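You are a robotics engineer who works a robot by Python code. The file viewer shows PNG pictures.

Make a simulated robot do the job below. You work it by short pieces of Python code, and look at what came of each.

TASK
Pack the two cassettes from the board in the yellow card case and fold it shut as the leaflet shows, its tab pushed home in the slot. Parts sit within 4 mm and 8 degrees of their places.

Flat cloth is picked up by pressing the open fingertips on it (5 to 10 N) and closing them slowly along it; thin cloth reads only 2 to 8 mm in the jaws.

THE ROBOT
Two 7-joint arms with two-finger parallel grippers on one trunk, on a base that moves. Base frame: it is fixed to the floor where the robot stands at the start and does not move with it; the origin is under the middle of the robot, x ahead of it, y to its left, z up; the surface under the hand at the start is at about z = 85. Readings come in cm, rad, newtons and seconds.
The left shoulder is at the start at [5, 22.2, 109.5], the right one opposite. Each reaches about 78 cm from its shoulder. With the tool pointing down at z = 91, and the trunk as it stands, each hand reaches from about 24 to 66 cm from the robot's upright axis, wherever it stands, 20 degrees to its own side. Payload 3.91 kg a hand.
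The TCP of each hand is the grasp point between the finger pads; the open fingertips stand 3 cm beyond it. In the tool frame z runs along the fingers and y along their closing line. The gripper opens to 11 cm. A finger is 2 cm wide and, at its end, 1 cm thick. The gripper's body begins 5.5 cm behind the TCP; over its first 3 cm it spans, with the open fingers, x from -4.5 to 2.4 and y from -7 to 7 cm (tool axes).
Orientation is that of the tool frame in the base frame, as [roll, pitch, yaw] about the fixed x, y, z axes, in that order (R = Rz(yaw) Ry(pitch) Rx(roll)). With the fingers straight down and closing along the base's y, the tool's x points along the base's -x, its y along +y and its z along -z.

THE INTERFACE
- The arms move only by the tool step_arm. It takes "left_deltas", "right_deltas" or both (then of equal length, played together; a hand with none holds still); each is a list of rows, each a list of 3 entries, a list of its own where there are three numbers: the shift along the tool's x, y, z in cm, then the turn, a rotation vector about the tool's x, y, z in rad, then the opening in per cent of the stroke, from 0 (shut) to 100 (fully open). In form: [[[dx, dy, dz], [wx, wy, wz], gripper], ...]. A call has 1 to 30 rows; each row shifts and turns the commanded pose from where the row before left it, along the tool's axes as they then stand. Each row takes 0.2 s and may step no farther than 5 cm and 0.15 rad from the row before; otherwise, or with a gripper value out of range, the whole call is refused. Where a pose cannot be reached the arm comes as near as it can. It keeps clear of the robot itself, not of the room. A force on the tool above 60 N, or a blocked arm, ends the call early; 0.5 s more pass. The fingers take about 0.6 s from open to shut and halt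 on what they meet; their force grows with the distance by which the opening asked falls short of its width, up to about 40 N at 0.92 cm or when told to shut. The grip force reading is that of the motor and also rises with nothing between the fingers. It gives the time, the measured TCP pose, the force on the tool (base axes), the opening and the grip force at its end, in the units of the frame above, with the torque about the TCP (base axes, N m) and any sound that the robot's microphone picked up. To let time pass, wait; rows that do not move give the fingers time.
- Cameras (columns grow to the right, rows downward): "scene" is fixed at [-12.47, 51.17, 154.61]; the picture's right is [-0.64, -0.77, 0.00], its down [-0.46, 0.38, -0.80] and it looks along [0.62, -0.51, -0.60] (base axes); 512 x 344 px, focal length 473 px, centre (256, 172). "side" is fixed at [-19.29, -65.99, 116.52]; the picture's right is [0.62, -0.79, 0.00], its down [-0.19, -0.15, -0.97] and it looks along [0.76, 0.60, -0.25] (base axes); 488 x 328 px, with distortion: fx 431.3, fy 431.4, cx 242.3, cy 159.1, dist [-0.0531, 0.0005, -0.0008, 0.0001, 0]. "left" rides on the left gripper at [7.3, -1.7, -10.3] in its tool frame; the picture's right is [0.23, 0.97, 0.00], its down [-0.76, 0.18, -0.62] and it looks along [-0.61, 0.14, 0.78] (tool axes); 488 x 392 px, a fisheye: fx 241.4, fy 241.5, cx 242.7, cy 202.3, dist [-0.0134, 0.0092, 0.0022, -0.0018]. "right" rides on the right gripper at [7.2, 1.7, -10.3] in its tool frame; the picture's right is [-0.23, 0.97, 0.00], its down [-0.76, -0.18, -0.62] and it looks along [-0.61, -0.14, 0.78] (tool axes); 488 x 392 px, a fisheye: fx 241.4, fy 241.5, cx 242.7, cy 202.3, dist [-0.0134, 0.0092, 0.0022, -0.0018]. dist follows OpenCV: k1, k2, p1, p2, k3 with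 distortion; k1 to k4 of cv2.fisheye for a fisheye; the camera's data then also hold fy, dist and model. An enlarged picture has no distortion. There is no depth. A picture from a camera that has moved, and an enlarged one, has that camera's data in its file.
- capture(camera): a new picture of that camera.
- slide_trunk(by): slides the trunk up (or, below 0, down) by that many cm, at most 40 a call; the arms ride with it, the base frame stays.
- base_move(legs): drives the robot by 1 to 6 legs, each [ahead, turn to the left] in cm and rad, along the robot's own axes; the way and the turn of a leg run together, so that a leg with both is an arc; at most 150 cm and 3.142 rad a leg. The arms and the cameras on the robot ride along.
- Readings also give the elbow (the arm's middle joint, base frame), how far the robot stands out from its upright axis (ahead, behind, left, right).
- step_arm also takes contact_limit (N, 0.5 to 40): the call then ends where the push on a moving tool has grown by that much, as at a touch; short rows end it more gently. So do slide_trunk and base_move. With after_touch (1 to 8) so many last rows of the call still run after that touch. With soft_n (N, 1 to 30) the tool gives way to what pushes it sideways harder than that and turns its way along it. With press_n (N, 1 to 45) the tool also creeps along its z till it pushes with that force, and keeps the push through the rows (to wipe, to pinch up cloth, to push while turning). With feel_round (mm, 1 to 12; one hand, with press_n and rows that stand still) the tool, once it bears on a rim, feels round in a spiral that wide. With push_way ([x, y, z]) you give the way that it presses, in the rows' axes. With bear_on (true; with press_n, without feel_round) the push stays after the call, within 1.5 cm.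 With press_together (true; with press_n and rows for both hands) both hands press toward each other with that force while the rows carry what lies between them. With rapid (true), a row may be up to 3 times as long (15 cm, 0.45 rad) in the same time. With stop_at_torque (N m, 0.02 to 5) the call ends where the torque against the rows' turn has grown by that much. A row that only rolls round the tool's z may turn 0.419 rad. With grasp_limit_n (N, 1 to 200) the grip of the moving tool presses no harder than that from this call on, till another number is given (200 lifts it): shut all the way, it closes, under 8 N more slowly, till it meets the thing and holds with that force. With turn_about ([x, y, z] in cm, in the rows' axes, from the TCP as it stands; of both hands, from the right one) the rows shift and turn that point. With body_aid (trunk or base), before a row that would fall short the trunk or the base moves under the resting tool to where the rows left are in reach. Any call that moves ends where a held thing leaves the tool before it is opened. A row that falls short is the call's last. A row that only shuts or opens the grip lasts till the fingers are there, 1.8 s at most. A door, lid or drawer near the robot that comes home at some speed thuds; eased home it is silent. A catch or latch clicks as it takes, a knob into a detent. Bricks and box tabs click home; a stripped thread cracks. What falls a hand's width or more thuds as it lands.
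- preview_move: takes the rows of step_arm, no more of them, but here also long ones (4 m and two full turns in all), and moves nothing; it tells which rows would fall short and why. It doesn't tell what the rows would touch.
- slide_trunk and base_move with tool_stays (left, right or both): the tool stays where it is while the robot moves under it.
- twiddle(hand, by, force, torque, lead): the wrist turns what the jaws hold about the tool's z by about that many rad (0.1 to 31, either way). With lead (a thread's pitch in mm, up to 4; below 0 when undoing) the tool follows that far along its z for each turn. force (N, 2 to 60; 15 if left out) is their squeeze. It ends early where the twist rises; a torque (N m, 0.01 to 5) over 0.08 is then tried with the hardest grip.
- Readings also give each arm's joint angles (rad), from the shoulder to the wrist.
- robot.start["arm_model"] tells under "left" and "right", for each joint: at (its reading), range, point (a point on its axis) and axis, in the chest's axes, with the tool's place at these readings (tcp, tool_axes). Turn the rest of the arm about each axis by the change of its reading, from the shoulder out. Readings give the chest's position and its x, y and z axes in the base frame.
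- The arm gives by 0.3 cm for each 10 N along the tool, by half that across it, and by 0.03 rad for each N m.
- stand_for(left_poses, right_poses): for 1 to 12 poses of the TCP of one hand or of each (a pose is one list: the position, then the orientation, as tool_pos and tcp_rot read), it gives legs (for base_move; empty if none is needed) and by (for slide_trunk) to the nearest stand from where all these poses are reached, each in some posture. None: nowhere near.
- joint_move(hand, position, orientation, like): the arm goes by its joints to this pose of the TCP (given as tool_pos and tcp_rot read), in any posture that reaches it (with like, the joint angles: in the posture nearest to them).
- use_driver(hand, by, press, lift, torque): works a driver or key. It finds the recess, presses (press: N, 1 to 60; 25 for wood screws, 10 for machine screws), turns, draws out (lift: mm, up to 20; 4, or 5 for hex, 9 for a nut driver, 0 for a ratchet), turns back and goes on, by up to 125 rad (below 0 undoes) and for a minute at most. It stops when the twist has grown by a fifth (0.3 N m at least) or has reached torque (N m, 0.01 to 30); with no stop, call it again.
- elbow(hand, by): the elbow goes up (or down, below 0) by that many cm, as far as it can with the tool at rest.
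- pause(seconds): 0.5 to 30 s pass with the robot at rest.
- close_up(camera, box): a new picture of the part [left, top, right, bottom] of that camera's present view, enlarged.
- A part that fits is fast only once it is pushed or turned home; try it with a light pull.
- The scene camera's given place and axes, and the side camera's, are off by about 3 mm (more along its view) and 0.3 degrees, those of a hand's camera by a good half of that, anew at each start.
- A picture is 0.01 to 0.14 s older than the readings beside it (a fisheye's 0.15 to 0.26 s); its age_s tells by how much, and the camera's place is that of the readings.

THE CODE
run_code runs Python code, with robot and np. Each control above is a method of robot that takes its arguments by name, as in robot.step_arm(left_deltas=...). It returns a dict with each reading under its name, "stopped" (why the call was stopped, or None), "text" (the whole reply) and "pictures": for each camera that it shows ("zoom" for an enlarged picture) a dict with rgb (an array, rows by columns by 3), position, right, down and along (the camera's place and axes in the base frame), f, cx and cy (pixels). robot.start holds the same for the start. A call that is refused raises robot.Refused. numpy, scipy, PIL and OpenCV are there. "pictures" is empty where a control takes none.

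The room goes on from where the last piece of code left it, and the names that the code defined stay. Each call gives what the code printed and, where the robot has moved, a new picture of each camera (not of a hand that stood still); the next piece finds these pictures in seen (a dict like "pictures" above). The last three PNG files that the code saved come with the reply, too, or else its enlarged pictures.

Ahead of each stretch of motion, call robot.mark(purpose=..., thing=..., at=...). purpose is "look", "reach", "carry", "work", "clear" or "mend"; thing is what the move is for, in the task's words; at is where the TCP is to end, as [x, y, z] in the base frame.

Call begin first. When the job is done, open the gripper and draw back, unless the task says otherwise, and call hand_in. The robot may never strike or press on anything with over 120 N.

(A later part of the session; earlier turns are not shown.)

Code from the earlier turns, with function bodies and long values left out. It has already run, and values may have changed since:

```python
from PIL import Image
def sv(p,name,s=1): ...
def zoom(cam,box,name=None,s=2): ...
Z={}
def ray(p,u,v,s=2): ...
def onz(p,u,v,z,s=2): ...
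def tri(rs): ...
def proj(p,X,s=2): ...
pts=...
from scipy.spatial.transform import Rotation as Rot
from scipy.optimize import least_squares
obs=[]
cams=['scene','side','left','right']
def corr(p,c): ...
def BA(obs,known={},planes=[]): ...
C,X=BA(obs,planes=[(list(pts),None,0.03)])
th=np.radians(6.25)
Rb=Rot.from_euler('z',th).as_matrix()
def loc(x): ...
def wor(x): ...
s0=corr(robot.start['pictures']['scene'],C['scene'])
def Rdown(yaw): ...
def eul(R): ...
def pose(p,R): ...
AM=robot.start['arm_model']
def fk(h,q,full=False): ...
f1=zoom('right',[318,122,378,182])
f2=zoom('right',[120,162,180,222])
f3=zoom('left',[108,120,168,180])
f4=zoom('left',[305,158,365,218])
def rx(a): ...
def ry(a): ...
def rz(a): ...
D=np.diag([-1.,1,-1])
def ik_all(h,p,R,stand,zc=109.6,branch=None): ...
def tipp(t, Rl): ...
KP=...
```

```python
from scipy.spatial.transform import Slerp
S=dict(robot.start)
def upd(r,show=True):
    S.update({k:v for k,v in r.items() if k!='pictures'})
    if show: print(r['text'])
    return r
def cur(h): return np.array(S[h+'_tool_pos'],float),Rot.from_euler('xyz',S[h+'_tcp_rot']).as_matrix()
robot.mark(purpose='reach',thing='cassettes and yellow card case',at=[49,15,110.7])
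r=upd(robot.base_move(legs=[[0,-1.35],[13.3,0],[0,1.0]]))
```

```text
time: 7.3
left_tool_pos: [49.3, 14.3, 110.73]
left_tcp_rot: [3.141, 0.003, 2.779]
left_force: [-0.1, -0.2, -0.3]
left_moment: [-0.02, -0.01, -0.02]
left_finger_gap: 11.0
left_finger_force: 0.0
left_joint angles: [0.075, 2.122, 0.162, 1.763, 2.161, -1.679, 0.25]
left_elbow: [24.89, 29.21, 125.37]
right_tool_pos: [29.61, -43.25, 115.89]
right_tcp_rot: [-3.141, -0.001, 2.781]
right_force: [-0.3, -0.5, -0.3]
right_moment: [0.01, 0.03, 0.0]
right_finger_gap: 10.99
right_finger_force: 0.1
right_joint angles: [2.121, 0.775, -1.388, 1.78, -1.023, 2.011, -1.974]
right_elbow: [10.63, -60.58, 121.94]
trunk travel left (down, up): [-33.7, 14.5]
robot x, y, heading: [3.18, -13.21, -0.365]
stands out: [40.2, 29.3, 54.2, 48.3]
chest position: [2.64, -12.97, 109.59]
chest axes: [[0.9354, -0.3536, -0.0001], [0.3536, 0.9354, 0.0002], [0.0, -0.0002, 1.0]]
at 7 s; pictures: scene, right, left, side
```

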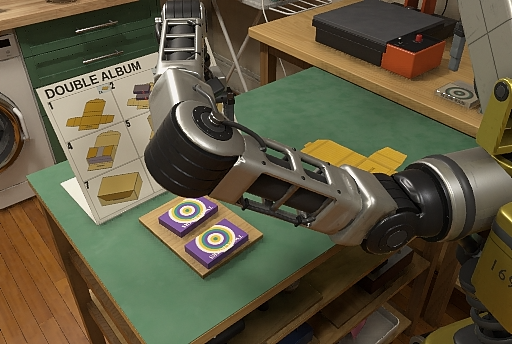

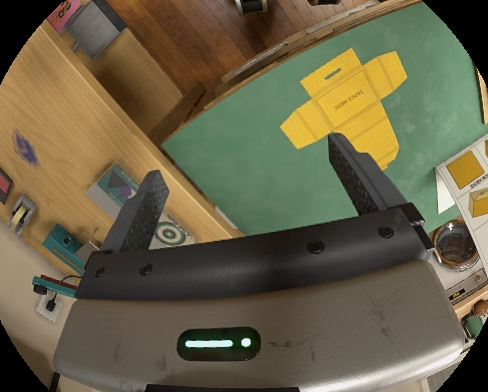

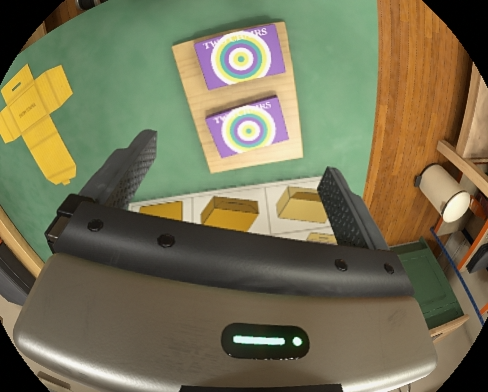

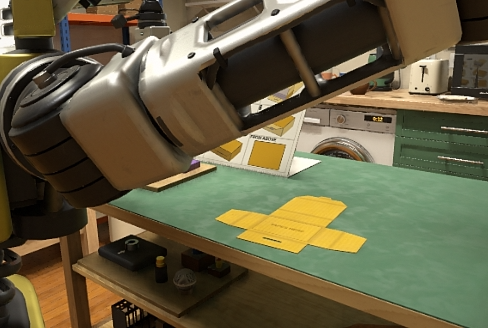

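```python
from PIL import ImageDraw
def overlay(p,cam,P3,name,s=2,lines=()):
    q=corr(p,C[cam]); im=Image.fromarray(p['rgb']).resize((p['rgb'].shape[1]*s,p['rgb'].shape[0]*s),Image.LANCZOS); d=ImageDraw.Draw(im)
    out={}
    for k,x in P3.items():
        u,v=proj(q,x,s)[0]
        if 0<=u<im.width and 0<=v<im.height: d.ellipse([u-1.5,v-1.5,u+1.5,v+1.5],fill=(255,0,0)); out[k]=(round(u),round(v))
    for ln in lines: d.line([tuple(a) for a in proj(q,ln,s)],fill=(255,0,0),width=1)
    im.save(name); return out
Z['cl2']=zoom('left',[165,15,310,180]); print(overlay(Z['cl2'],'left',X,'a.png'))
Z['r2']=zoom('right',[275,40,412,175]); print(overlay(Z['r2'],'right',X,'b.png'))
Z['l2']=zoom('left',[0,55,90,190]); print(overlay(Z['l2'],'left',X,'c.png'))
```

```text
{'A_BL': (732, 443), 'A_BR': (366, 546), 'A_FL': (696, 115), 'A_FLb': (688, 121), 'A_FR': (276, 258), 'A_FRb': (287, 256), 'A_c': (518, 369), 'B_BL': (730, 791), 'B_BR': (433, 878), 'B_FL': (685, 584), 'B_FR': (356, 695), 'B_c': (551, 755), 'bdFR': (156, 259)}
{'LflapB': (836, 342), 'LflapF': (795, 157), 'LwallF': (637, 245), 'RflapB': (110, 844), 'RflapF': (31, 740), 'RwallB': (206, 802), 'RwallF': (109, 653), 'baseBL': (591, 541), 'baseBR': (290, 745), 'baseFL': (516, 335), 'baseFR': (194, 585), 'frontL': (469, 219), 'frontR': (141, 494), 'lidL': (683, 791), 'lidR': (412, 946), 'lipL': (647, 856), 'lipR': (473, 953), 'mBL': (575, 544), 'mBR': (296, 735), 'mFL': (508, 369), 'mFR': (214, 594), 'slot1': (376, 393), 'slot2': (370, 379), 'slot3': (272, 459), 'slot4': (279, 472), 'tabL': (589, 907), 'tabL0': (593, 888), 'tabR': (539, 934), 'tabR0': (522, 926)}
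{'A_BR': (934, 765), 'A_FR': (893, 635), 'A_FRb': (898, 634), 'B_BR': (964, 916), 'B_FR': (929, 833), 'LflapB': (566, 719), 'LflapF': (486, 608), 'LwallF': (418, 612), 'RflapB': (268, 818), 'RflapF': (165, 732), 'RwallB': (322, 817), 'RwallF': (192, 700), 'baseBL': (485, 765), 'baseBR': (360, 805), 'baseFL': (368, 628), 'baseFR': (231, 683), 'bdFR': (838, 635), 'frontL': (294, 543), 'frontR': (151, 607), 'lidL': (612, 915), 'lidR': (506, 943), 'lipL': (612, 941), 'lipR': (544, 958), 'mBL': (476, 763), 'mBR': (361, 801), 'mFL': (375, 645), 'mFR': (249, 694), 'slot1': (292, 620), 'slot2': (283, 610), 'slot3': (241, 628), 'slot4': (251, 638), 'tabL': (595, 956), 'tabL0': (592, 947), 'tabR': (576, 960), 'tabR0': (564, 953)}
at 7 s; pictures: a.png, b.png, c.png
```

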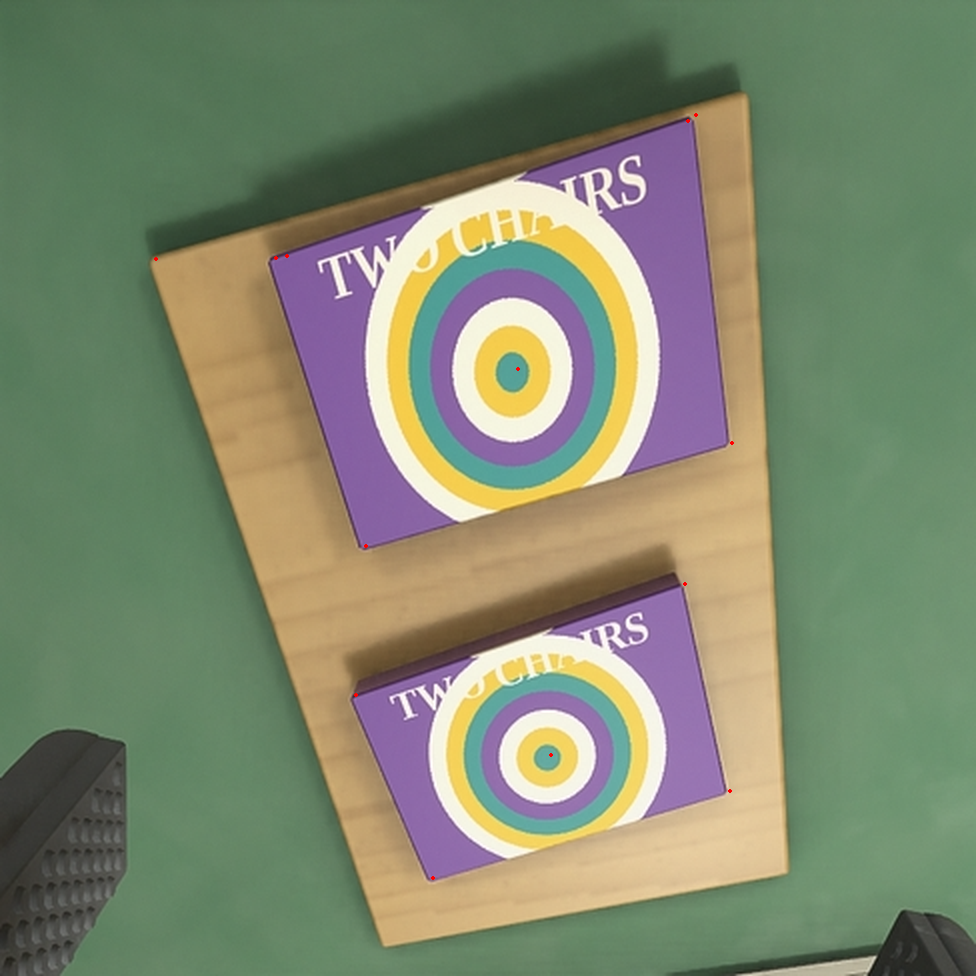

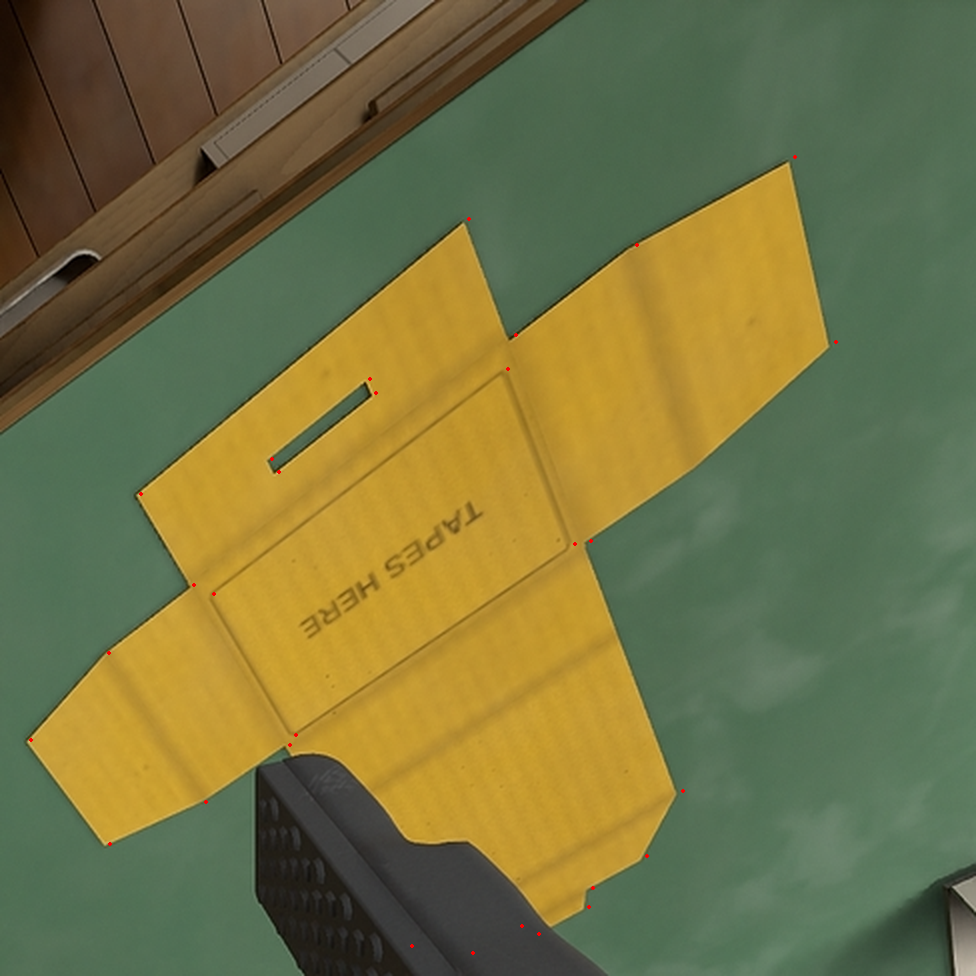

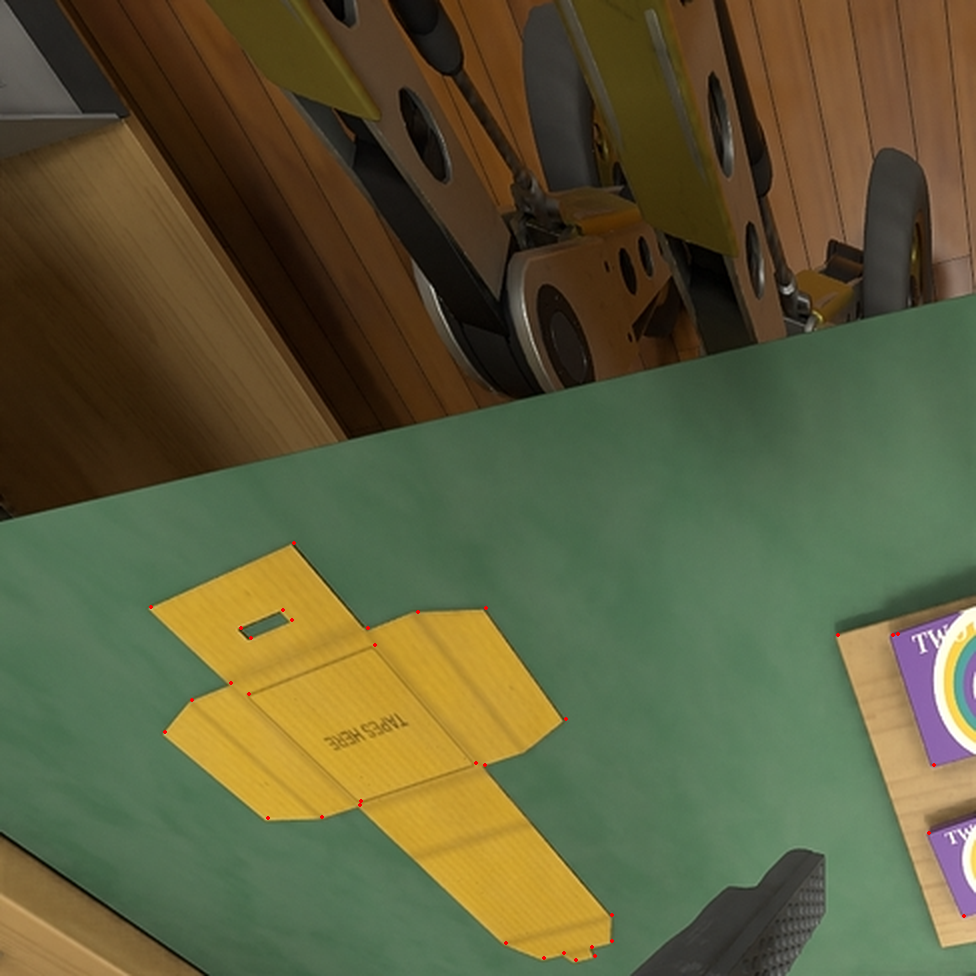

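```python
for k,v in {'A_BL':(729,445),'A_BR':(360,549),'A_FL':(693,117),'A_FR':(269,259),'A_c':(512,372),'B_BL':(727,793),'B_BR':(429,881),'B_FL':(682,586),'B_FR':(351,697),'B_c':(547,757),'bdFR':(152,260)}.items(): obs.append((k,'left',Z['cl2'],v))
for k,v in {'LflapB':(829,347),'LflapF':(789,162),'RflapB':(105,846),'RflapF':(26,741),'baseBL':(585,544),'baseFL':(509,340),'baseFR':(189,586),'frontL':(464,222),'frontR':(136,495),'lidL':(677,793),'lipL':(642,858),'mBL':(569,547),'mFL':(504,372),'mFR':(210,595),'mBR':(291,737),'slot1':(371,396),'slot3':(267,461)}.items(): obs.append((k,'right',Z['r2'],v))
for k,v in {'LflapB':(565,720),'LflapF':(485,609),'RflapB':(267,819),'RflapF':(164,732),'frontL':(293,544),'frontR':(150,607),'lidL':(611,916)}.items(): obs.append((k,'left',Z['l2'],v))
C,X=BA(obs,planes=[(list(pts),None,0.03)])
for c in C: print(c,C[c][:3],np.degrees(C[c][3:]))
O=np.mean([X[k] for k in('baseBL','baseBR','baseFL','baseFR','LflapB','LflapF','RflapB','RflapF')],0); print(O); O[2]=85.0
CAS={}
for n in 'AB':
    c=np.mean([X[n+'_'+k] for k in('FL','FR','BL','BR')],0); l=(X[n+'_FL']-X[n+'_FR']+X[n+'_BL']-X[n+'_BR'])/2; w=(X[n+'_BL']-X[n+'_FL']+X[n+'_BR']-X[n+'_FR'])/2
    CAS[n]=(c,np.degrees(np.arctan2(-l[0],l[1]))); print(n,CAS[n],np.linalg.norm(l),np.linalg.norm(w))
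print(X['A_FLb'],X['bdFR'])
G={'left':11.0,'right':11.0}   # commanded gaps, cm
def path(h,wps,n=None,vmax=4.0,wmax=0.13,ease=True,rnd=0,start=None):
    """wps: [(pos,R,gap)], returns list of (pos,R,gap) samples"""
    p0,R0=start[:2] if start else cur(h); W=[(p0,R0,start[2] if start else G[h])]+[(np.array(p,float),R,g) for p,R,g in wps]
    Ls=[max(np.linalg.norm(b[0]-a[0])/vmax,Rot.from_matrix(a[1].T@b[1]).magnitude()/wmax,1e-3) for a,b in zip(W,W[1:])]
    T=np.r_[0,np.cumsum(Ls)]
    if n is None: n=int(np.ceil(T[-1]+(1.5 if ease else 0)))
    w=np.ones(n)
    if ease and n>=5: w[0]=0.5; w[-1]=0.3; w[-2]=0.7
    ts=np.cumsum(w)/w.sum()*T[-1]; ts[-1]=T[-1]
    sl=Slerp(T,Rot.from_matrix([a[1] for a in W])); PP=np.array([a[0] for a in W])
    f=lambda t:np.array([np.interp(t,T,PP[:,i]) for i in range(3)])
    out=[]
    for t in ts:
        k=min(rnd,t,T[-1]-t); p=np.mean([f(t+d) for d in np.linspace(-k,k,9)],0)
        out.append((p,sl(min(t,T[-1])).as_matrix(),float(np.interp(t,T,[a[2] for a in W]))))
    return out
def rows(h,ss,start=None):
    p,R=start[:2] if start else cur(h); out=[]
    for q,Q,g in ss:
        out.append([[float(v) for v in R.T@(q-p)],[float(v) for v in Rot.from_matrix(R.T@Q).as_rotvec()],float(np.clip(g/11*100,0,100))]); p,R=q,Q
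    return out
def brief():
    for h in('left','right'):
        p,R=cur(h); print(h,'tcp',p,'tip(box)',loc(p+3*R[:,2]),'rot',np.degrees(Rot.from_matrix(Rb.T@R@D).as_euler('zyx')),'F',np.array(S[h+'_force'])@Rb,'M',np.array(S[h+'_moment'])@Rb,'gap',S[h+'_finger_gap'],S[h+'_finger_force'],'q',S[h+'_joint angles'])
KNOWN=('time','left_t','left_f','left_m','left_j','left_e','right_t','right_f','right_m','right_j','right_e','trunk tr','robot x','stands out','chest')
def play(left=None,right=None,preview=False,quiet=False,**kw):
    a={}
    if left: a['left_deltas']=rows('left',left)
    if right: a['right_deltas']=rows('right',right)
    if preview: print(robot.preview_move(**a)['text']); return
    r=upd(robot.step_arm(**a,**kw),False)
    for h,ss in(('left',left),('right',right)):
        if ss:
            G[h]=ss[-1][2]; p,R=cur(h)
            if not quiet: print(h,'err',(p-ss[-1][0])@Rb,np.degrees(Rot.from_matrix(R@ss[-1][1].T).as_rotvec()))
    ex=[l for l in r['text'].split('\n') if not l.startswith(KNOWN)]
    if not quiet or ex or r['stopped']: print('t',r['time'],'stopped',r['stopped'],ex)
    if not quiet: brief()
    return r
c,a=CAS['A']; RA=rz(a-90)@D
ss=path('left',[([c[0],c[1],93.5],RA,8.8)])
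play(left=ss,preview=True)
robot.mark(purpose='reach',thing='first cassette',at=[c[0],c[1],89.5])
r=play(left=ss)
```

```text
rms 0.6211130878308676
scene [ 0.08  0.19 -0.11] [-0.1  -0.1   0.18]
side [-0.06  0.57 -0.32] [-0.17 -0.03  0.54]
left [ 0.14  0.02 -0.05] [-0.02 -0.07 -0.06]
right [-0.21  0.01 -0.38] [ 0.06 -0.23 -0.09]
[ 41.07 -28.32  84.97]
A (array([43.93, 14.75, 87.78]), np.float64(6.67529623881936)) 10.829099786024024 6.939736347252299
B (array([54.67, 14.43, 87.76]), np.float64(10.478018106697778)) 10.85291126308794 6.913199223260344
[39.85 19.72 86.23] [40.69  5.46 86.03]
every row is in reach
left err [-0.15 -0.03  0.07] [0.16 0.11 0.04]
t 9.7 stopped None ["left joints allow a turn about the tool's z of: [2.269, -4.014]"]
left tcp [43.79 14.71 93.57] tip(box) [ 7.38 42.49  5.57] rot [-89.53   0.09   0.17] F [ 0.27 -0.33 -0.1 ] M [-0.03  0.   -0.01] gap 8.91 0.0 q [0.539, 1.888, -0.593, 2.204, 1.775, -1.389, -0.649]
right tcp [ 29.63 -43.21 115.89] tip(box) [-13.   -13.55  27.89] rot [-26.91   0.07  -0.  ] F [-0.3   0.03  0.5 ] M [-0.01 -0.01 -0.01] gap 10.99 0.0 q [2.121, 0.775, -1.388, 1.78, -1.023, 2.011, -1.974]
at 10 s; pictures: scene, left, side
```

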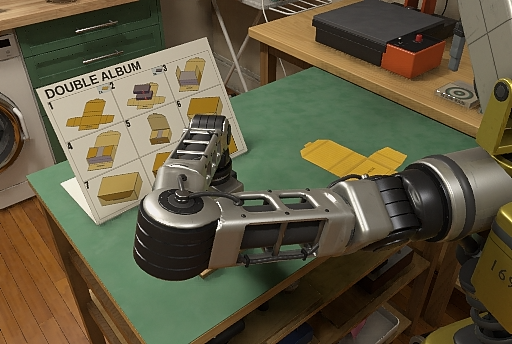

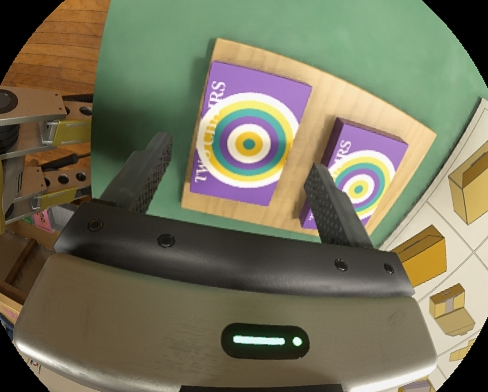

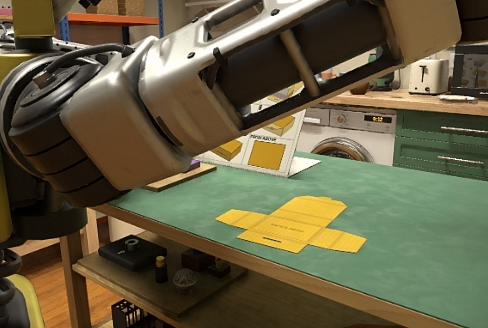

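```python
Z['cl3']=zoom('left',[170,40,420,240]); print(overlay(Z['cl3'],'left',X,'a.png'))
```

```text
{'A_BL': (447, 426), 'A_BR': (306, 781), 'A_FL': (142, 342), 'A_FLb': (150, 335), 'A_FR': (95, 741), 'A_FRb': (103, 713), 'A_c': (255, 613), 'B_BL': (788, 581), 'B_BR': (583, 861), 'B_FL': (538, 537), 'B_FR': (401, 838), 'B_c': (576, 732), 'bdFR': (72, 782)}
at 10 s; pictures: a.png
```

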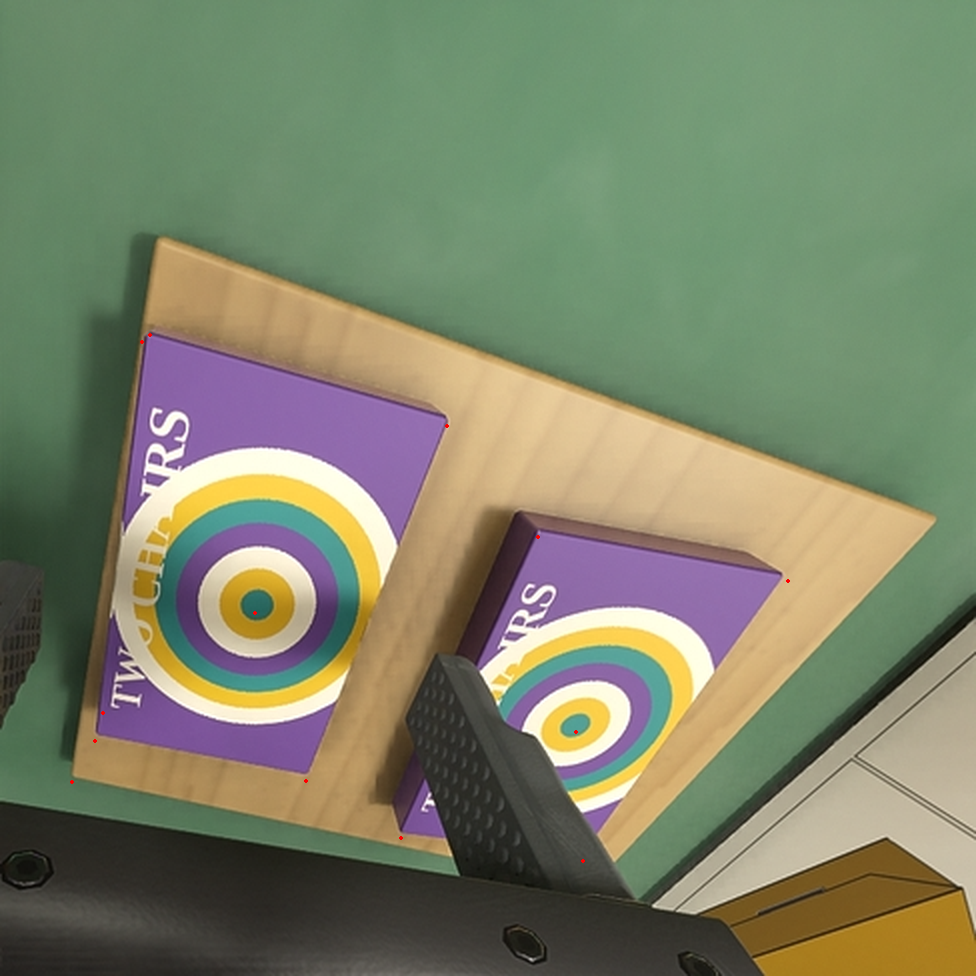

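```python
for k,v in {'A_BL':(447,418),'A_BR':(306,773),'A_FL':(146,336),'A_FR':(97,734),'A_c':(257,605),'B_BL':(784,574),'B_FL':(537,530),'B_FR':(401,832),'B_c':(575,725)}.items(): obs.append((k,'left',Z['cl3'],v))
def toolpose(h,d): return np.array(d[h+'_tool_pos']),Rot.from_euler('xyz',d[h+'_tcp_rot']).as_matrix()
k_=2/1.3
fobs=[('right',f2,(1,-1),(431,118)),('right',f2,(-1,-1),(538,326)),('right',f1,(1,1),(103.6,199)),('right',f1,(-1,1),(103.6,437)),
      ('left',f3,(1,-1),(519,184.6)),('left',f3,(-1,-1),(520,425.6)),('left',f4,(1,1),(221.6,125.6)),('left',f4,(-1,1),(111.6,340.6))]
def BA(obs,planes=[]):
    keys=sorted({o[0] for o in obs})
    x0=np.r_[np.concatenate([C[c] for c in cams]),np.concatenate([X[k] for k in keys]),0.98,5.55,2.98]
    def f(x):
        C={c:x[6*i:6*i+6] for i,c in enumerate(cams)}; X={k:x[24+3*i:27+3*i] for i,k in enumerate(keys)}
        cache={};r=[]
        for k,cam,p,v in obs:
            if id(p) not in cache: cache[id(p)]=corr(p,C[cam])
            r+=list((proj(cache[id(p)],X[k])[0]-v)/(1.5 if cam in('left','right') else 2.5))
        for c in cams:
            s=1 if c in('scene','side') else 0.55
            r+=list(C[c][:3]/(np.array([.3,.3,.45])*s))+list(C[c][3:]/(0.005*s))
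        for ks,z,sg in planes:
            zz=np.array([X[k][2] for k in ks if k in X]); r+=list((zz-(zz.mean() if z is None else z))/sg)
        for h,p,(a,b),v in fobs:
            t,R=toolpose(h,robot.start); r+=list((proj(corr(p,C[h]),t+R@(x[-3:]*[a,b,1]))[0]-np.array(v)*k_)/4)
        r+=list((x[-3:]-[0.98,5.55,2.98])/0.05)
        return np.array(r)
    s=least_squares(f,x0,loss='soft_l1'); x=s.x
    print('rms',np.sqrt(np.mean(s.fun**2)),x[-3:],s.fun[-19:])
    return {c:x[6*i:6*i+6] for i,c in enumerate(cams)},{k:x[24+3*i:27+3*i] for i,k in enumerate(keys)}
def refit():
    global C,X,O,th,Rb
    C,X=BA(obs,planes=[(list(pts),None,0.03)])
    for c in C: print(c,C[c][:3],np.degrees(C[c][3:]))
    O=np.mean([X[k] for k in('baseBL','baseBR','baseFL','baseFR','LflapB','LflapF','RflapB','RflapF')],0); print(O); O[2]=85.0
    l=X['LflapB']+X['LflapF']-X['RflapB']-X['RflapF']; th=np.arctan2(-l[0],l[1]); Rb=rz(np.degrees(th)); print(np.degrees(th))
    for n in 'AB':
        c=np.mean([X[n+'_'+k] for k in('FL','FR','BL','BR')],0); l=(X[n+'_FL']-X[n+'_FR']+X[n+'_BL']-X[n+'_BR'])/2; w=(X[n+'_BL']-X[n+'_FL']+X[n+'_BR']-X[n+'_FR'])/2
        CAS[n]=(c,np.degrees(np.arctan2(-l[0],l[1]))); print(n,CAS[n],np.linalg.norm(l),np.linalg.norm(w))
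    print(X['A_FLb'],X['bdFR'])
refit()
```

```text
rms 0.7288672184899205 [0.99 5.61 2.99] [-0.91 -0.07  0.9   2.21  0.18  0.73  0.29 -0.69 -0.33  0.18 -0.51 -1.12 -4.31 -0.33 -5.18  0.31  0.18  1.29  0.16]
scene [0.02 0.26 0.1 ] [-0.14 -0.04  0.09]
side [-0.04  0.56 -0.16] [-0.25 -0.08  0.55]
left [-0.09  0.27  0.01] [0.5  0.17 0.1 ]
right [-0.05  0.2  -0.24] [ 0.47 -0.38 -0.23]
[ 41.02 -28.28  84.9 ]
6.160310442822246
A (array([43.85, 14.74, 87.67]), np.float64(6.684681273820151)) 10.819620296250692 6.932470437556641
B (array([54.58, 14.41, 87.61]), np.float64(10.421350248124362)) 10.84425106670243 6.898837344060428
[39.77 19.69 86.18] [40.6   5.44 85.93]
at 10 s; pictures: none, as the robot has not moved
```

```python
c,a=CAS['A']; RA=rz(a-90)@D; pA=np.array([c[0],c[1]+0.03,89.5])
robot.mark(purpose='reach',thing='first cassette',at=list(pA))
ss=path('left',[(pA,RA,8.8)],n=3)+[(pA,RA,0)]
r=play(left=ss,grasp_limit_n=15)
Z['g1']=zoom('left',[140,40,370,250]); print(overlay(Z['g1'],'left',X,'a.png'))
```

```text
left err [ 0.03  0.09 -0.13] [-0.09 -0.22  0.2 ]
t 12.8 stopped None ["left joints allow a turn about the tool's z of: [2.269, -3.665]"]
left tcp [43.88 14.86 89.37] tip(box) [ 7.49 42.58  1.37] rot [-89.27  -0.21  -0.11] F [ 0.83 -0.69  0.4 ] M [0.02 0.01 0.02] gap 6.96 11.9 q [0.489, 1.857, -0.691, 2.211, 1.669, -1.271, -0.627]
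right tcp [ 29.63 -43.21 115.89] tip(box) [-12.93 -13.62  27.89] rot [-26.82   0.07  -0.  ] F [-0.81 -0.01 -0.2 ] M [-0.01  0.03  0.  ] gap 10.99 0.0 q [2.121, 0.775, -1.388, 1.78, -1.023, 2.011, -1.974]
{'A_BL': (742, 393), 'A_BR': (518, 881), 'A_FL': (267, 268), 'A_FLb': (282, 255), 'A_FR': (216, 833), 'A_FRb': (228, 787), 'A_c': (446, 662), 'B_FL': (870, 554), 'B_FR': (649, 950), 'B_c': (905, 816), 'bdFR': (187, 875)}
at 13 s; pictures: scene, left, side, a.png
```

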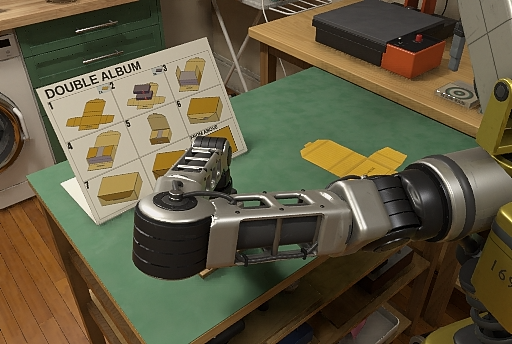

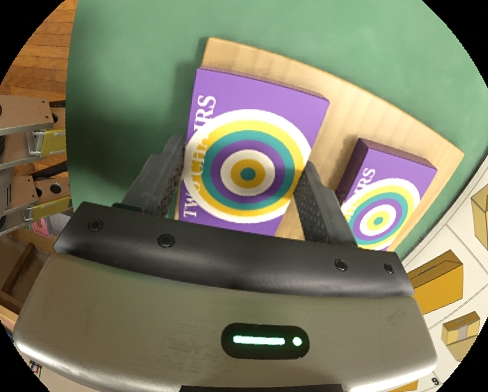

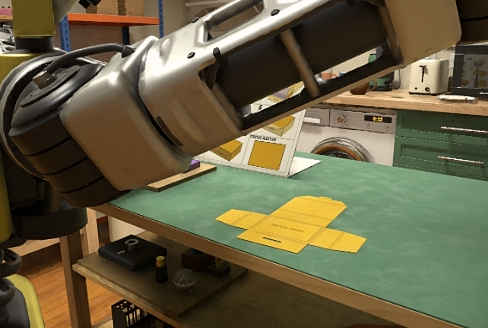

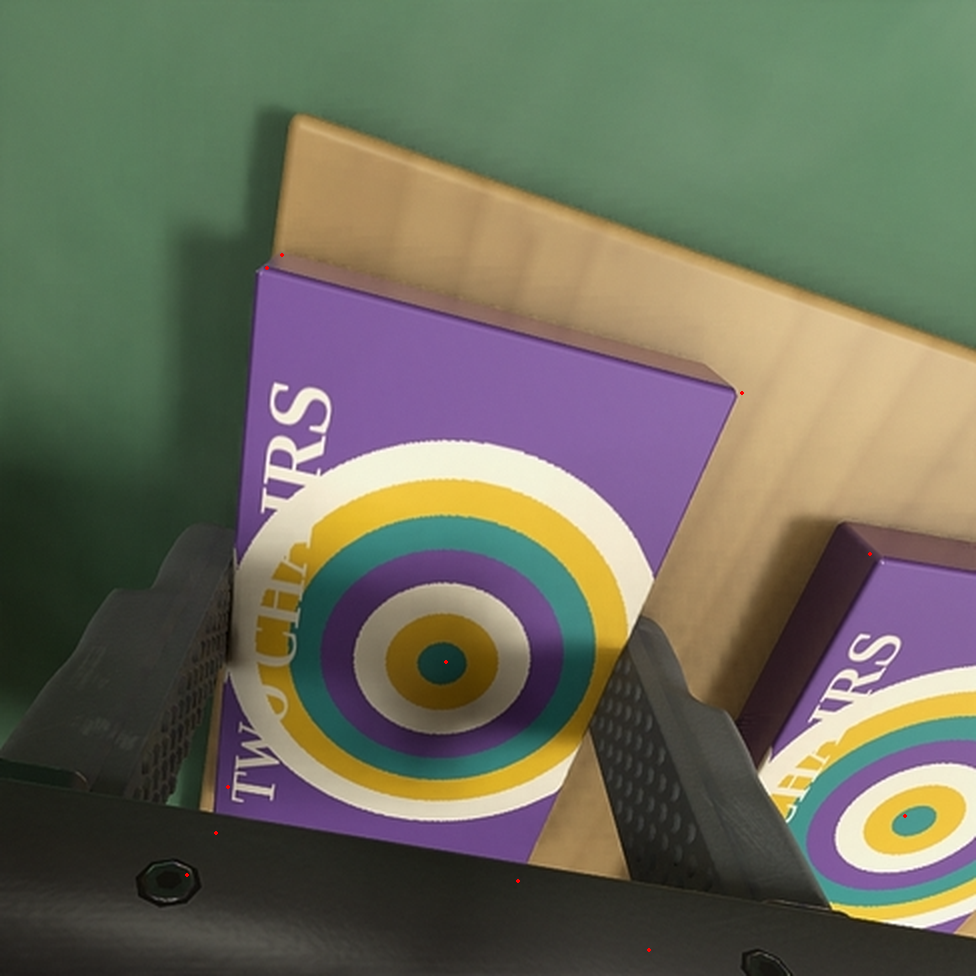

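```python
t,R=cur('left'); q=corr(Z['g1'],C['left'])
for z in (87.7,87.9):
    a=onz(q,259,270,z); b=onz(q,738,395,z); print(z,(a-t)@R,(b-t)@R)
CMD={h:cur(h) for h in('left','right')}
_path=path
def path(h,wps,**kw):
    kw.setdefault('start',(*CMD[h],G[h])); return _path(h,wps,**kw)
def play(left=None,right=None,preview=False,quiet=False,blend=0.3,**kw):
    a={}
    if left: a['left_deltas']=rows('left',left,CMD['left'])
    if right: a['right_deltas']=rows('right',right,CMD['right'])
    if preview: t=robot.preview_move(**a)['text']; print(t); return t.startswith('every row')
    r=upd(robot.step_arm(**a,**kw),False)
    for h,ss in(('left',left),('right',right)):
        if ss:
            G[h]=ss[-1][2]; p,R=cur(h); e=p-ss[-1][0]; w=Rot.from_matrix(R@ss[-1][1].T).as_rotvec()
            if not quiet: print(h,'err',e@Rb,np.degrees(w))
            if r['stopped'] or 'press_n' in kw or np.linalg.norm(e)>0.6: CMD[h]=(p,R)
            else: CMD[h]=(ss[-1][0]+blend*e,Rot.from_rotvec(blend*w).as_matrix()@ss[-1][1])
    ex=[l for l in r['text'].split('\n') if not l.startswith(KNOWN) and 'joints allow' not in l]
    if not quiet or ex or r['stopped']: print('t',r['time'],'stopped',r['stopped'],ex)
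    if not quiet: brief()
    return r
RC=Rb@rz(-90)@D
pC=wor([0.22,0.05,3.35+1.6])
ss=path('left',[(t+[0,-0.5,4],R,0),(pC+[0,5,2.5],RC,0),(pC,RC,0)],rnd=0.8)
if play(left=ss,preview=True):
    robot.mark(purpose='carry',thing='first cassette',at=list(wor([0.22,0,3.35])))
    r=play(left=ss)
    Z['g2']=zoom('left',[140,20,370,250]); print(overlay(Z['g2'],'left',X,'a.png'))
    zoom('side',[232,190,342,258],'b.png',2)
```

```text
87.7 [ 5.25 -3.6   1.65] [5.26 3.4  1.67]
87.9 [ 5.28 -3.57  1.45] [5.29 3.31 1.47]
every row is in reach
left err [ 3.87 23.32  3.02] [0.21 0.23 0.33]
t 14.5 stopped stopped in row 7 (left hand): the held thing left the tool; the commanded pose is now the measured one ['stopped in row 7 (left hand): the held thing left the tool; the commanded pose is now the measured one']
left tcp [42.57 -4.61 92.97] tip(box) [ 4.07 23.38  4.97] rot [-89.67   0.21   0.23] F [-0.78 -0.72  0.2 ] M [ 0.03 -0.    0.01] gap 5.84 0.0 q [1.131, 0.988, -0.97, 2.227, 1.52, -1.895, 0.063]
right tcp [ 29.58 -43.22 115.86] tip(box) [-12.98 -13.62  27.86] rot [-26.82   0.07  -0.  ] F [-0.37 -0.66  0.5 ] M [ 0.04 -0.01  0.01] gap 10.99 0.2 q [2.121, 0.775, -1.388, 1.778, -1.023, 2.012, -1.974]
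{'LflapB': (326, 849), 'LflapF': (150, 818), 'LwallF': (125, 900), 'baseFL': (124, 964), 'bdFR': (519, 11), 'frontL': (20, 950), 'mFL': (143, 974)}
at 15 s; pictures: scene, left, side, a.png, b.png
```

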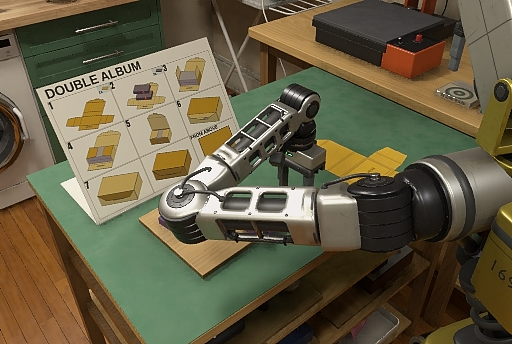

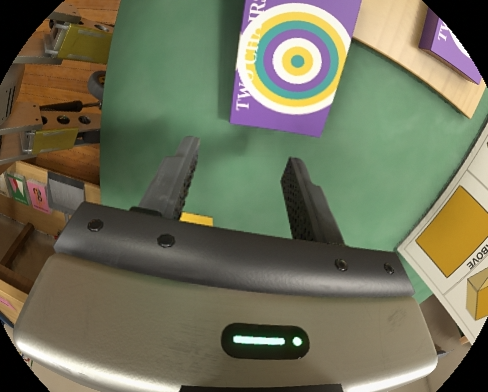

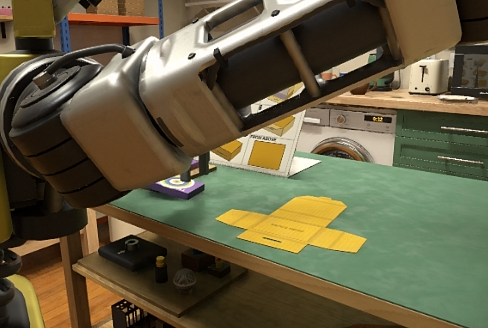

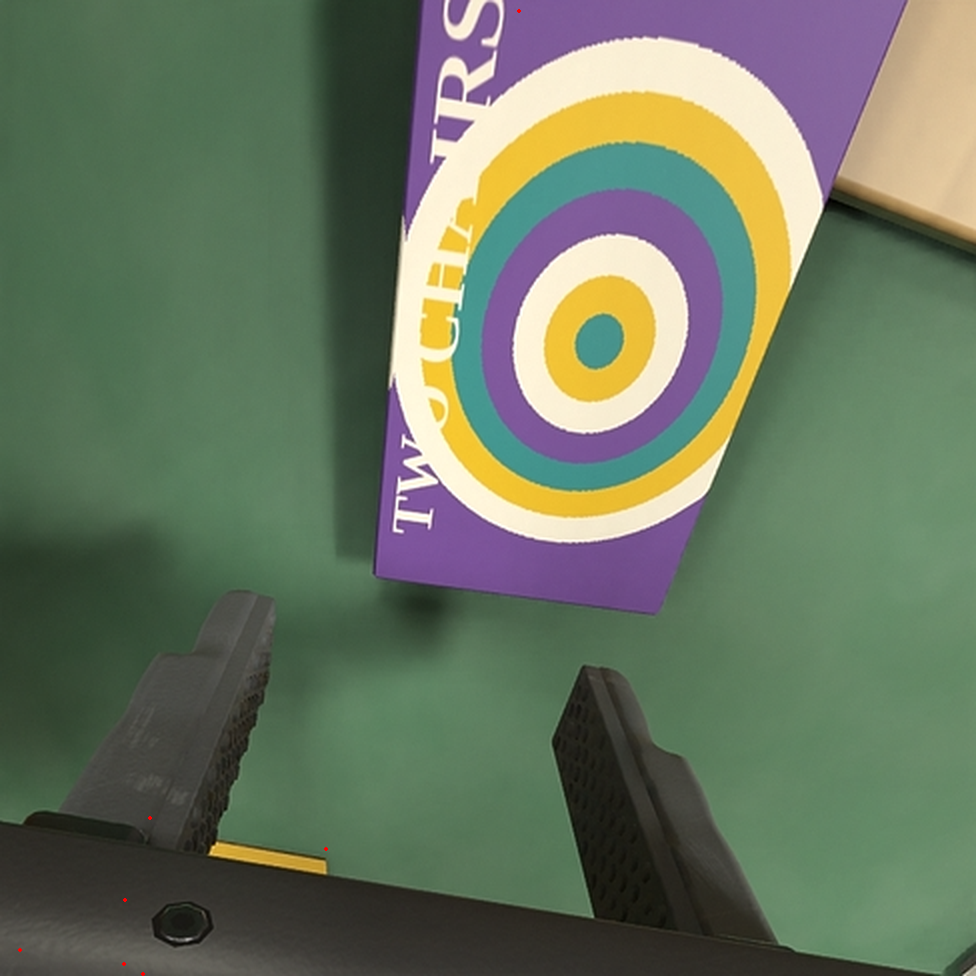

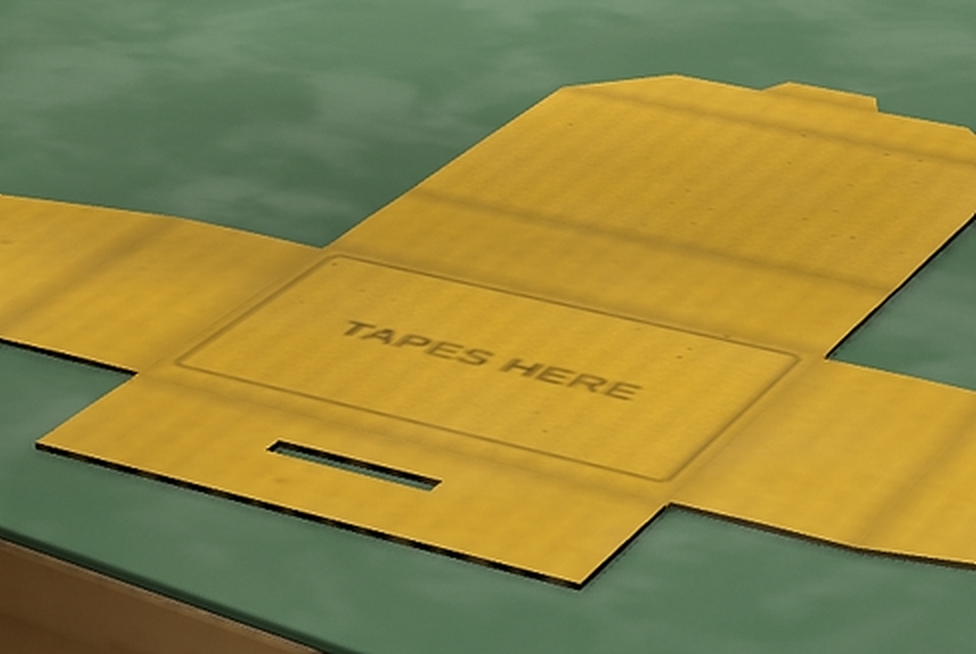

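```python
print(S['text'])
Z['m1']=zoom('left',[215,0,375,150],'a.png')
Z['m2']=zoom('side',[140,150,225,207],'b.png')
Z['m3']=zoom('scene',[130,170,300,285],'c.png'); overlay(Z['m3'],'scene',X,'c.png')
print([ (np.round(r_[0],2),r_[2]) for r_ in rows('left',ss,(t,R))])
```

```text
time: 14.5
left_tool_pos: [42.57, -4.61, 92.97]
left_tcp_rot: [-3.138, -0.004, 1.684]
left_force: [-0.7, -0.8, 0.2]
left_moment: [0.03, 0.0, 0.01]
left_finger_gap: 5.84
left_finger_force: 0.0
left_joint angles: [1.131, 0.988, -0.97, 2.227, 1.52, -1.895, 0.063]
left_elbow: [39.16, 22.53, 102.95]
right_tool_pos: [29.58, -43.22, 115.86]
right_tcp_rot: [-3.141, -0.001, 2.781]
right_force: [-0.3, -0.7, 0.5]
right_moment: [0.04, -0.01, 0.01]
right_finger_gap: 10.99
right_finger_force: 0.2
right_joint angles: [2.121, 0.775, -1.388, 1.778, -1.023, 2.012, -1.974]
right_elbow: [10.62, -60.53, 121.59]
left joints allow a turn about the tool's z of: [2.967, -2.967]
trunk travel left (down, up): [-33.7, 14.6]
robot x, y, heading: [3.18, -13.21, -0.365]
stands out: [40.4, 29.3, 53.0, 48.3]
chest position: [2.65, -12.99, 109.54]
chest axes: [[0.9355, -0.3533, -0.0003], [0.3533, 0.9355, 0.0004], [0.0001, -0.0005, 1.0]]
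stopped in row 7 (left hand): the held thing left the tool; the commanded pose is now the measured one
[(array([-0.24, -0.02, -1.88]), 0.0), (array([-2.1 , -0.38, -1.82]), 0.0), (array([-3.49, -0.67, -0.16]), 0.0), (array([-3.72, -0.71,  0.1 ]), 0.0), (array([-3.72, -0.71,  0.1 ]), 0.0), (array([-3.72, -0.7 ,  0.1 ]), 0.0), (array([-3.72, -0.7 ,  0.1 ]), 0.0), (array([-3.72, -0.69,  0.09]), 0.0), (array([-3.72, -0.69,  0.09]), 0.0), (array([-3.72, -0.68,  0.09]), 0.0), (array([-3.7 , -0.66,  0.17]), 0.0), (array([-3.55, -0.52,  0.87]), 0.0), (array([-2.38, -0.27,  1.09]), 0.0), (array([-1.01, -0.11,  0.51]), 0.0)]
at 17 s; pictures: a.png, b.png, c.png
```

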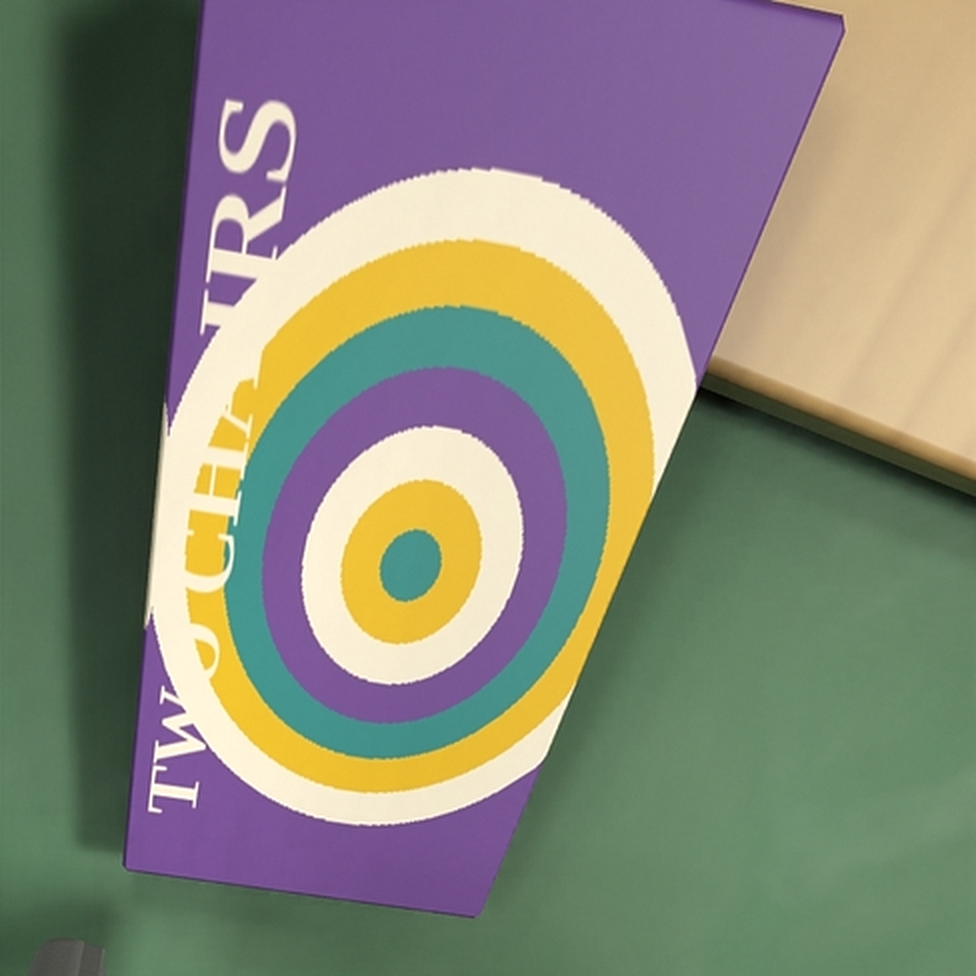

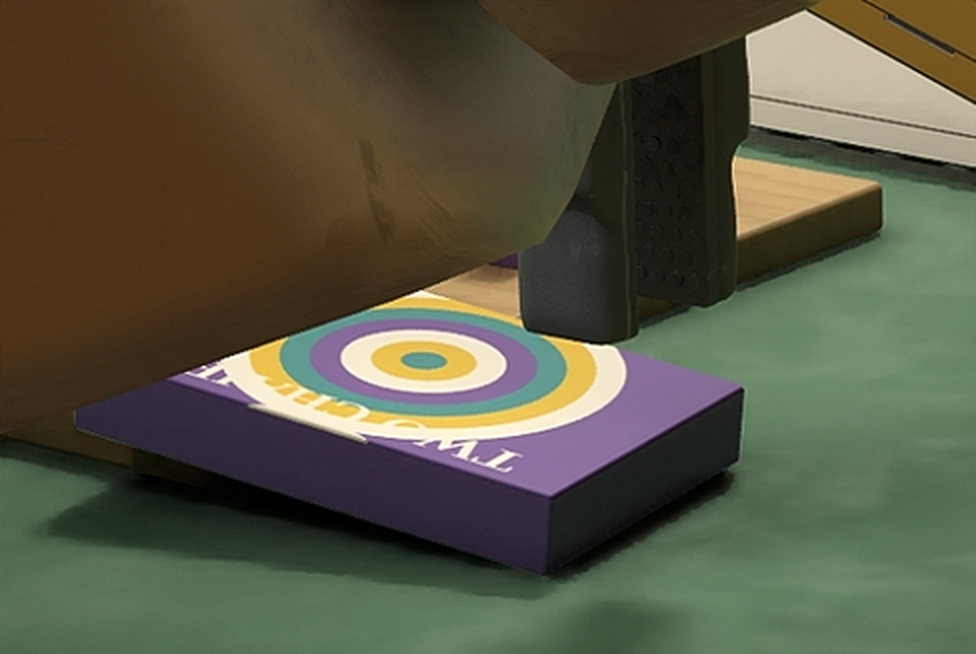

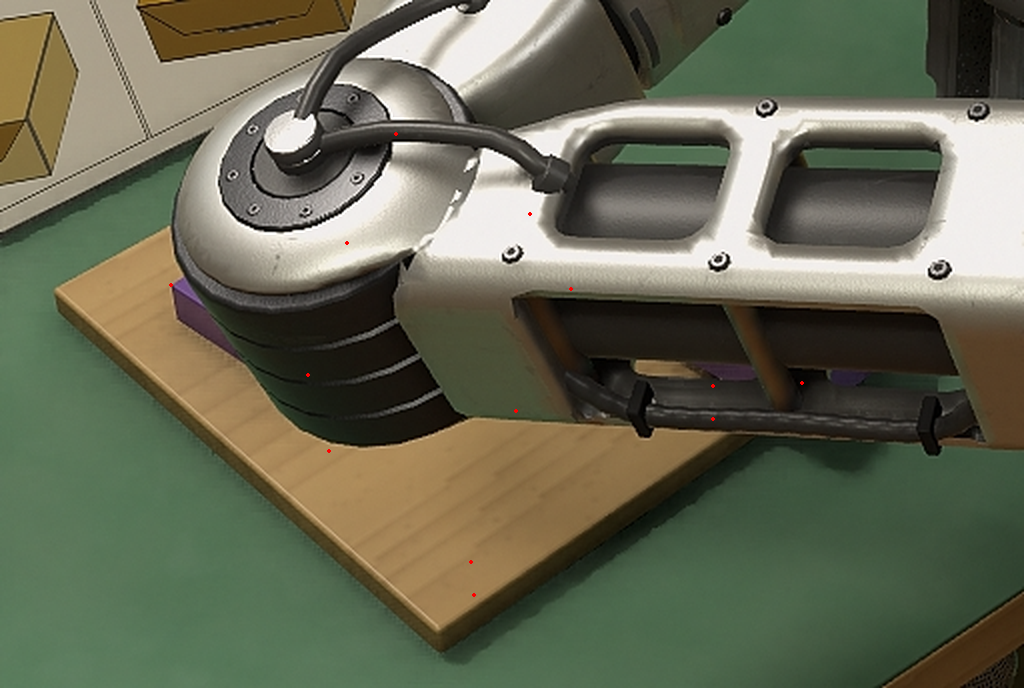

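```python
def fitpose(ob,x0):
    def f(x):
        R=Rot.from_rotvec(x[3:6]).as_matrix()
        return np.concatenate([(proj(q,x[:3]+R@np.array(m))[0]-uv)*w for q,m,uv,w in ob])
    s=least_squares(f,x0); print('res',s.fun.round(1)); return s.x[:3],Rot.from_rotvec(s.x[3:6]).as_matrix()
q1=corr(Z['m1'],C['left']); q2=corr(Z['m2'],C['side'])
a,b,h=3.47,5.42,0.82
ob=[(q1,[-a,-b,h],(126,869),1),(q1,[a,-b,h],(481,917),1),(q1,[a,b,h],(845,27),1),(q2,[-a,-b,h],(551,498),.5),(q2,[a,-b,h],(745,387),.5),(q2,[-a,-b,-h],(547,574),.5),(q2,[a,-b,-h],(738,461),.5),(q2,[-a,b,-h],(74,427),.5)]
cA,RAc=fitpose(ob,[42,3,86.5,0.1,0,0.1]); print(cA,np.degrees(Rot.from_matrix(RAc).as_euler('xyz')))
print(tri([ray(q1,410,565),ray(q2,425,360)]),tri([ray(q1,126,869),ray(q2,551,498)]),tri([ray(q1,481,917),ray(q2,745,387)]))
r=robot.capture(camera='left'); print(r['text']); sv(r['pictures']['left'],'a.png',2)
Z['m4']=zoom('right',[420,20,488,130],'b.png')
```

```text
res [ 0.3 -2.8 -2.8 -2.2 -0.6 -0.4  2.7 -2.2  1.9 -2.1  1.7  0.2  2.2 -0.9  2.8 -1.6]
[43.44  2.43 86.42] [ 7.94 -1.05 12.11]
(array([43.76,  2.41, 87.23]), [0.04, 0.04]) (array([41.15, -3.67, 86.37]), [0.08, 0.08]) (array([48.01, -2.18, 86.49]), [0.08, 0.08])
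taken
at 18 s; pictures: a.png, b.png
```

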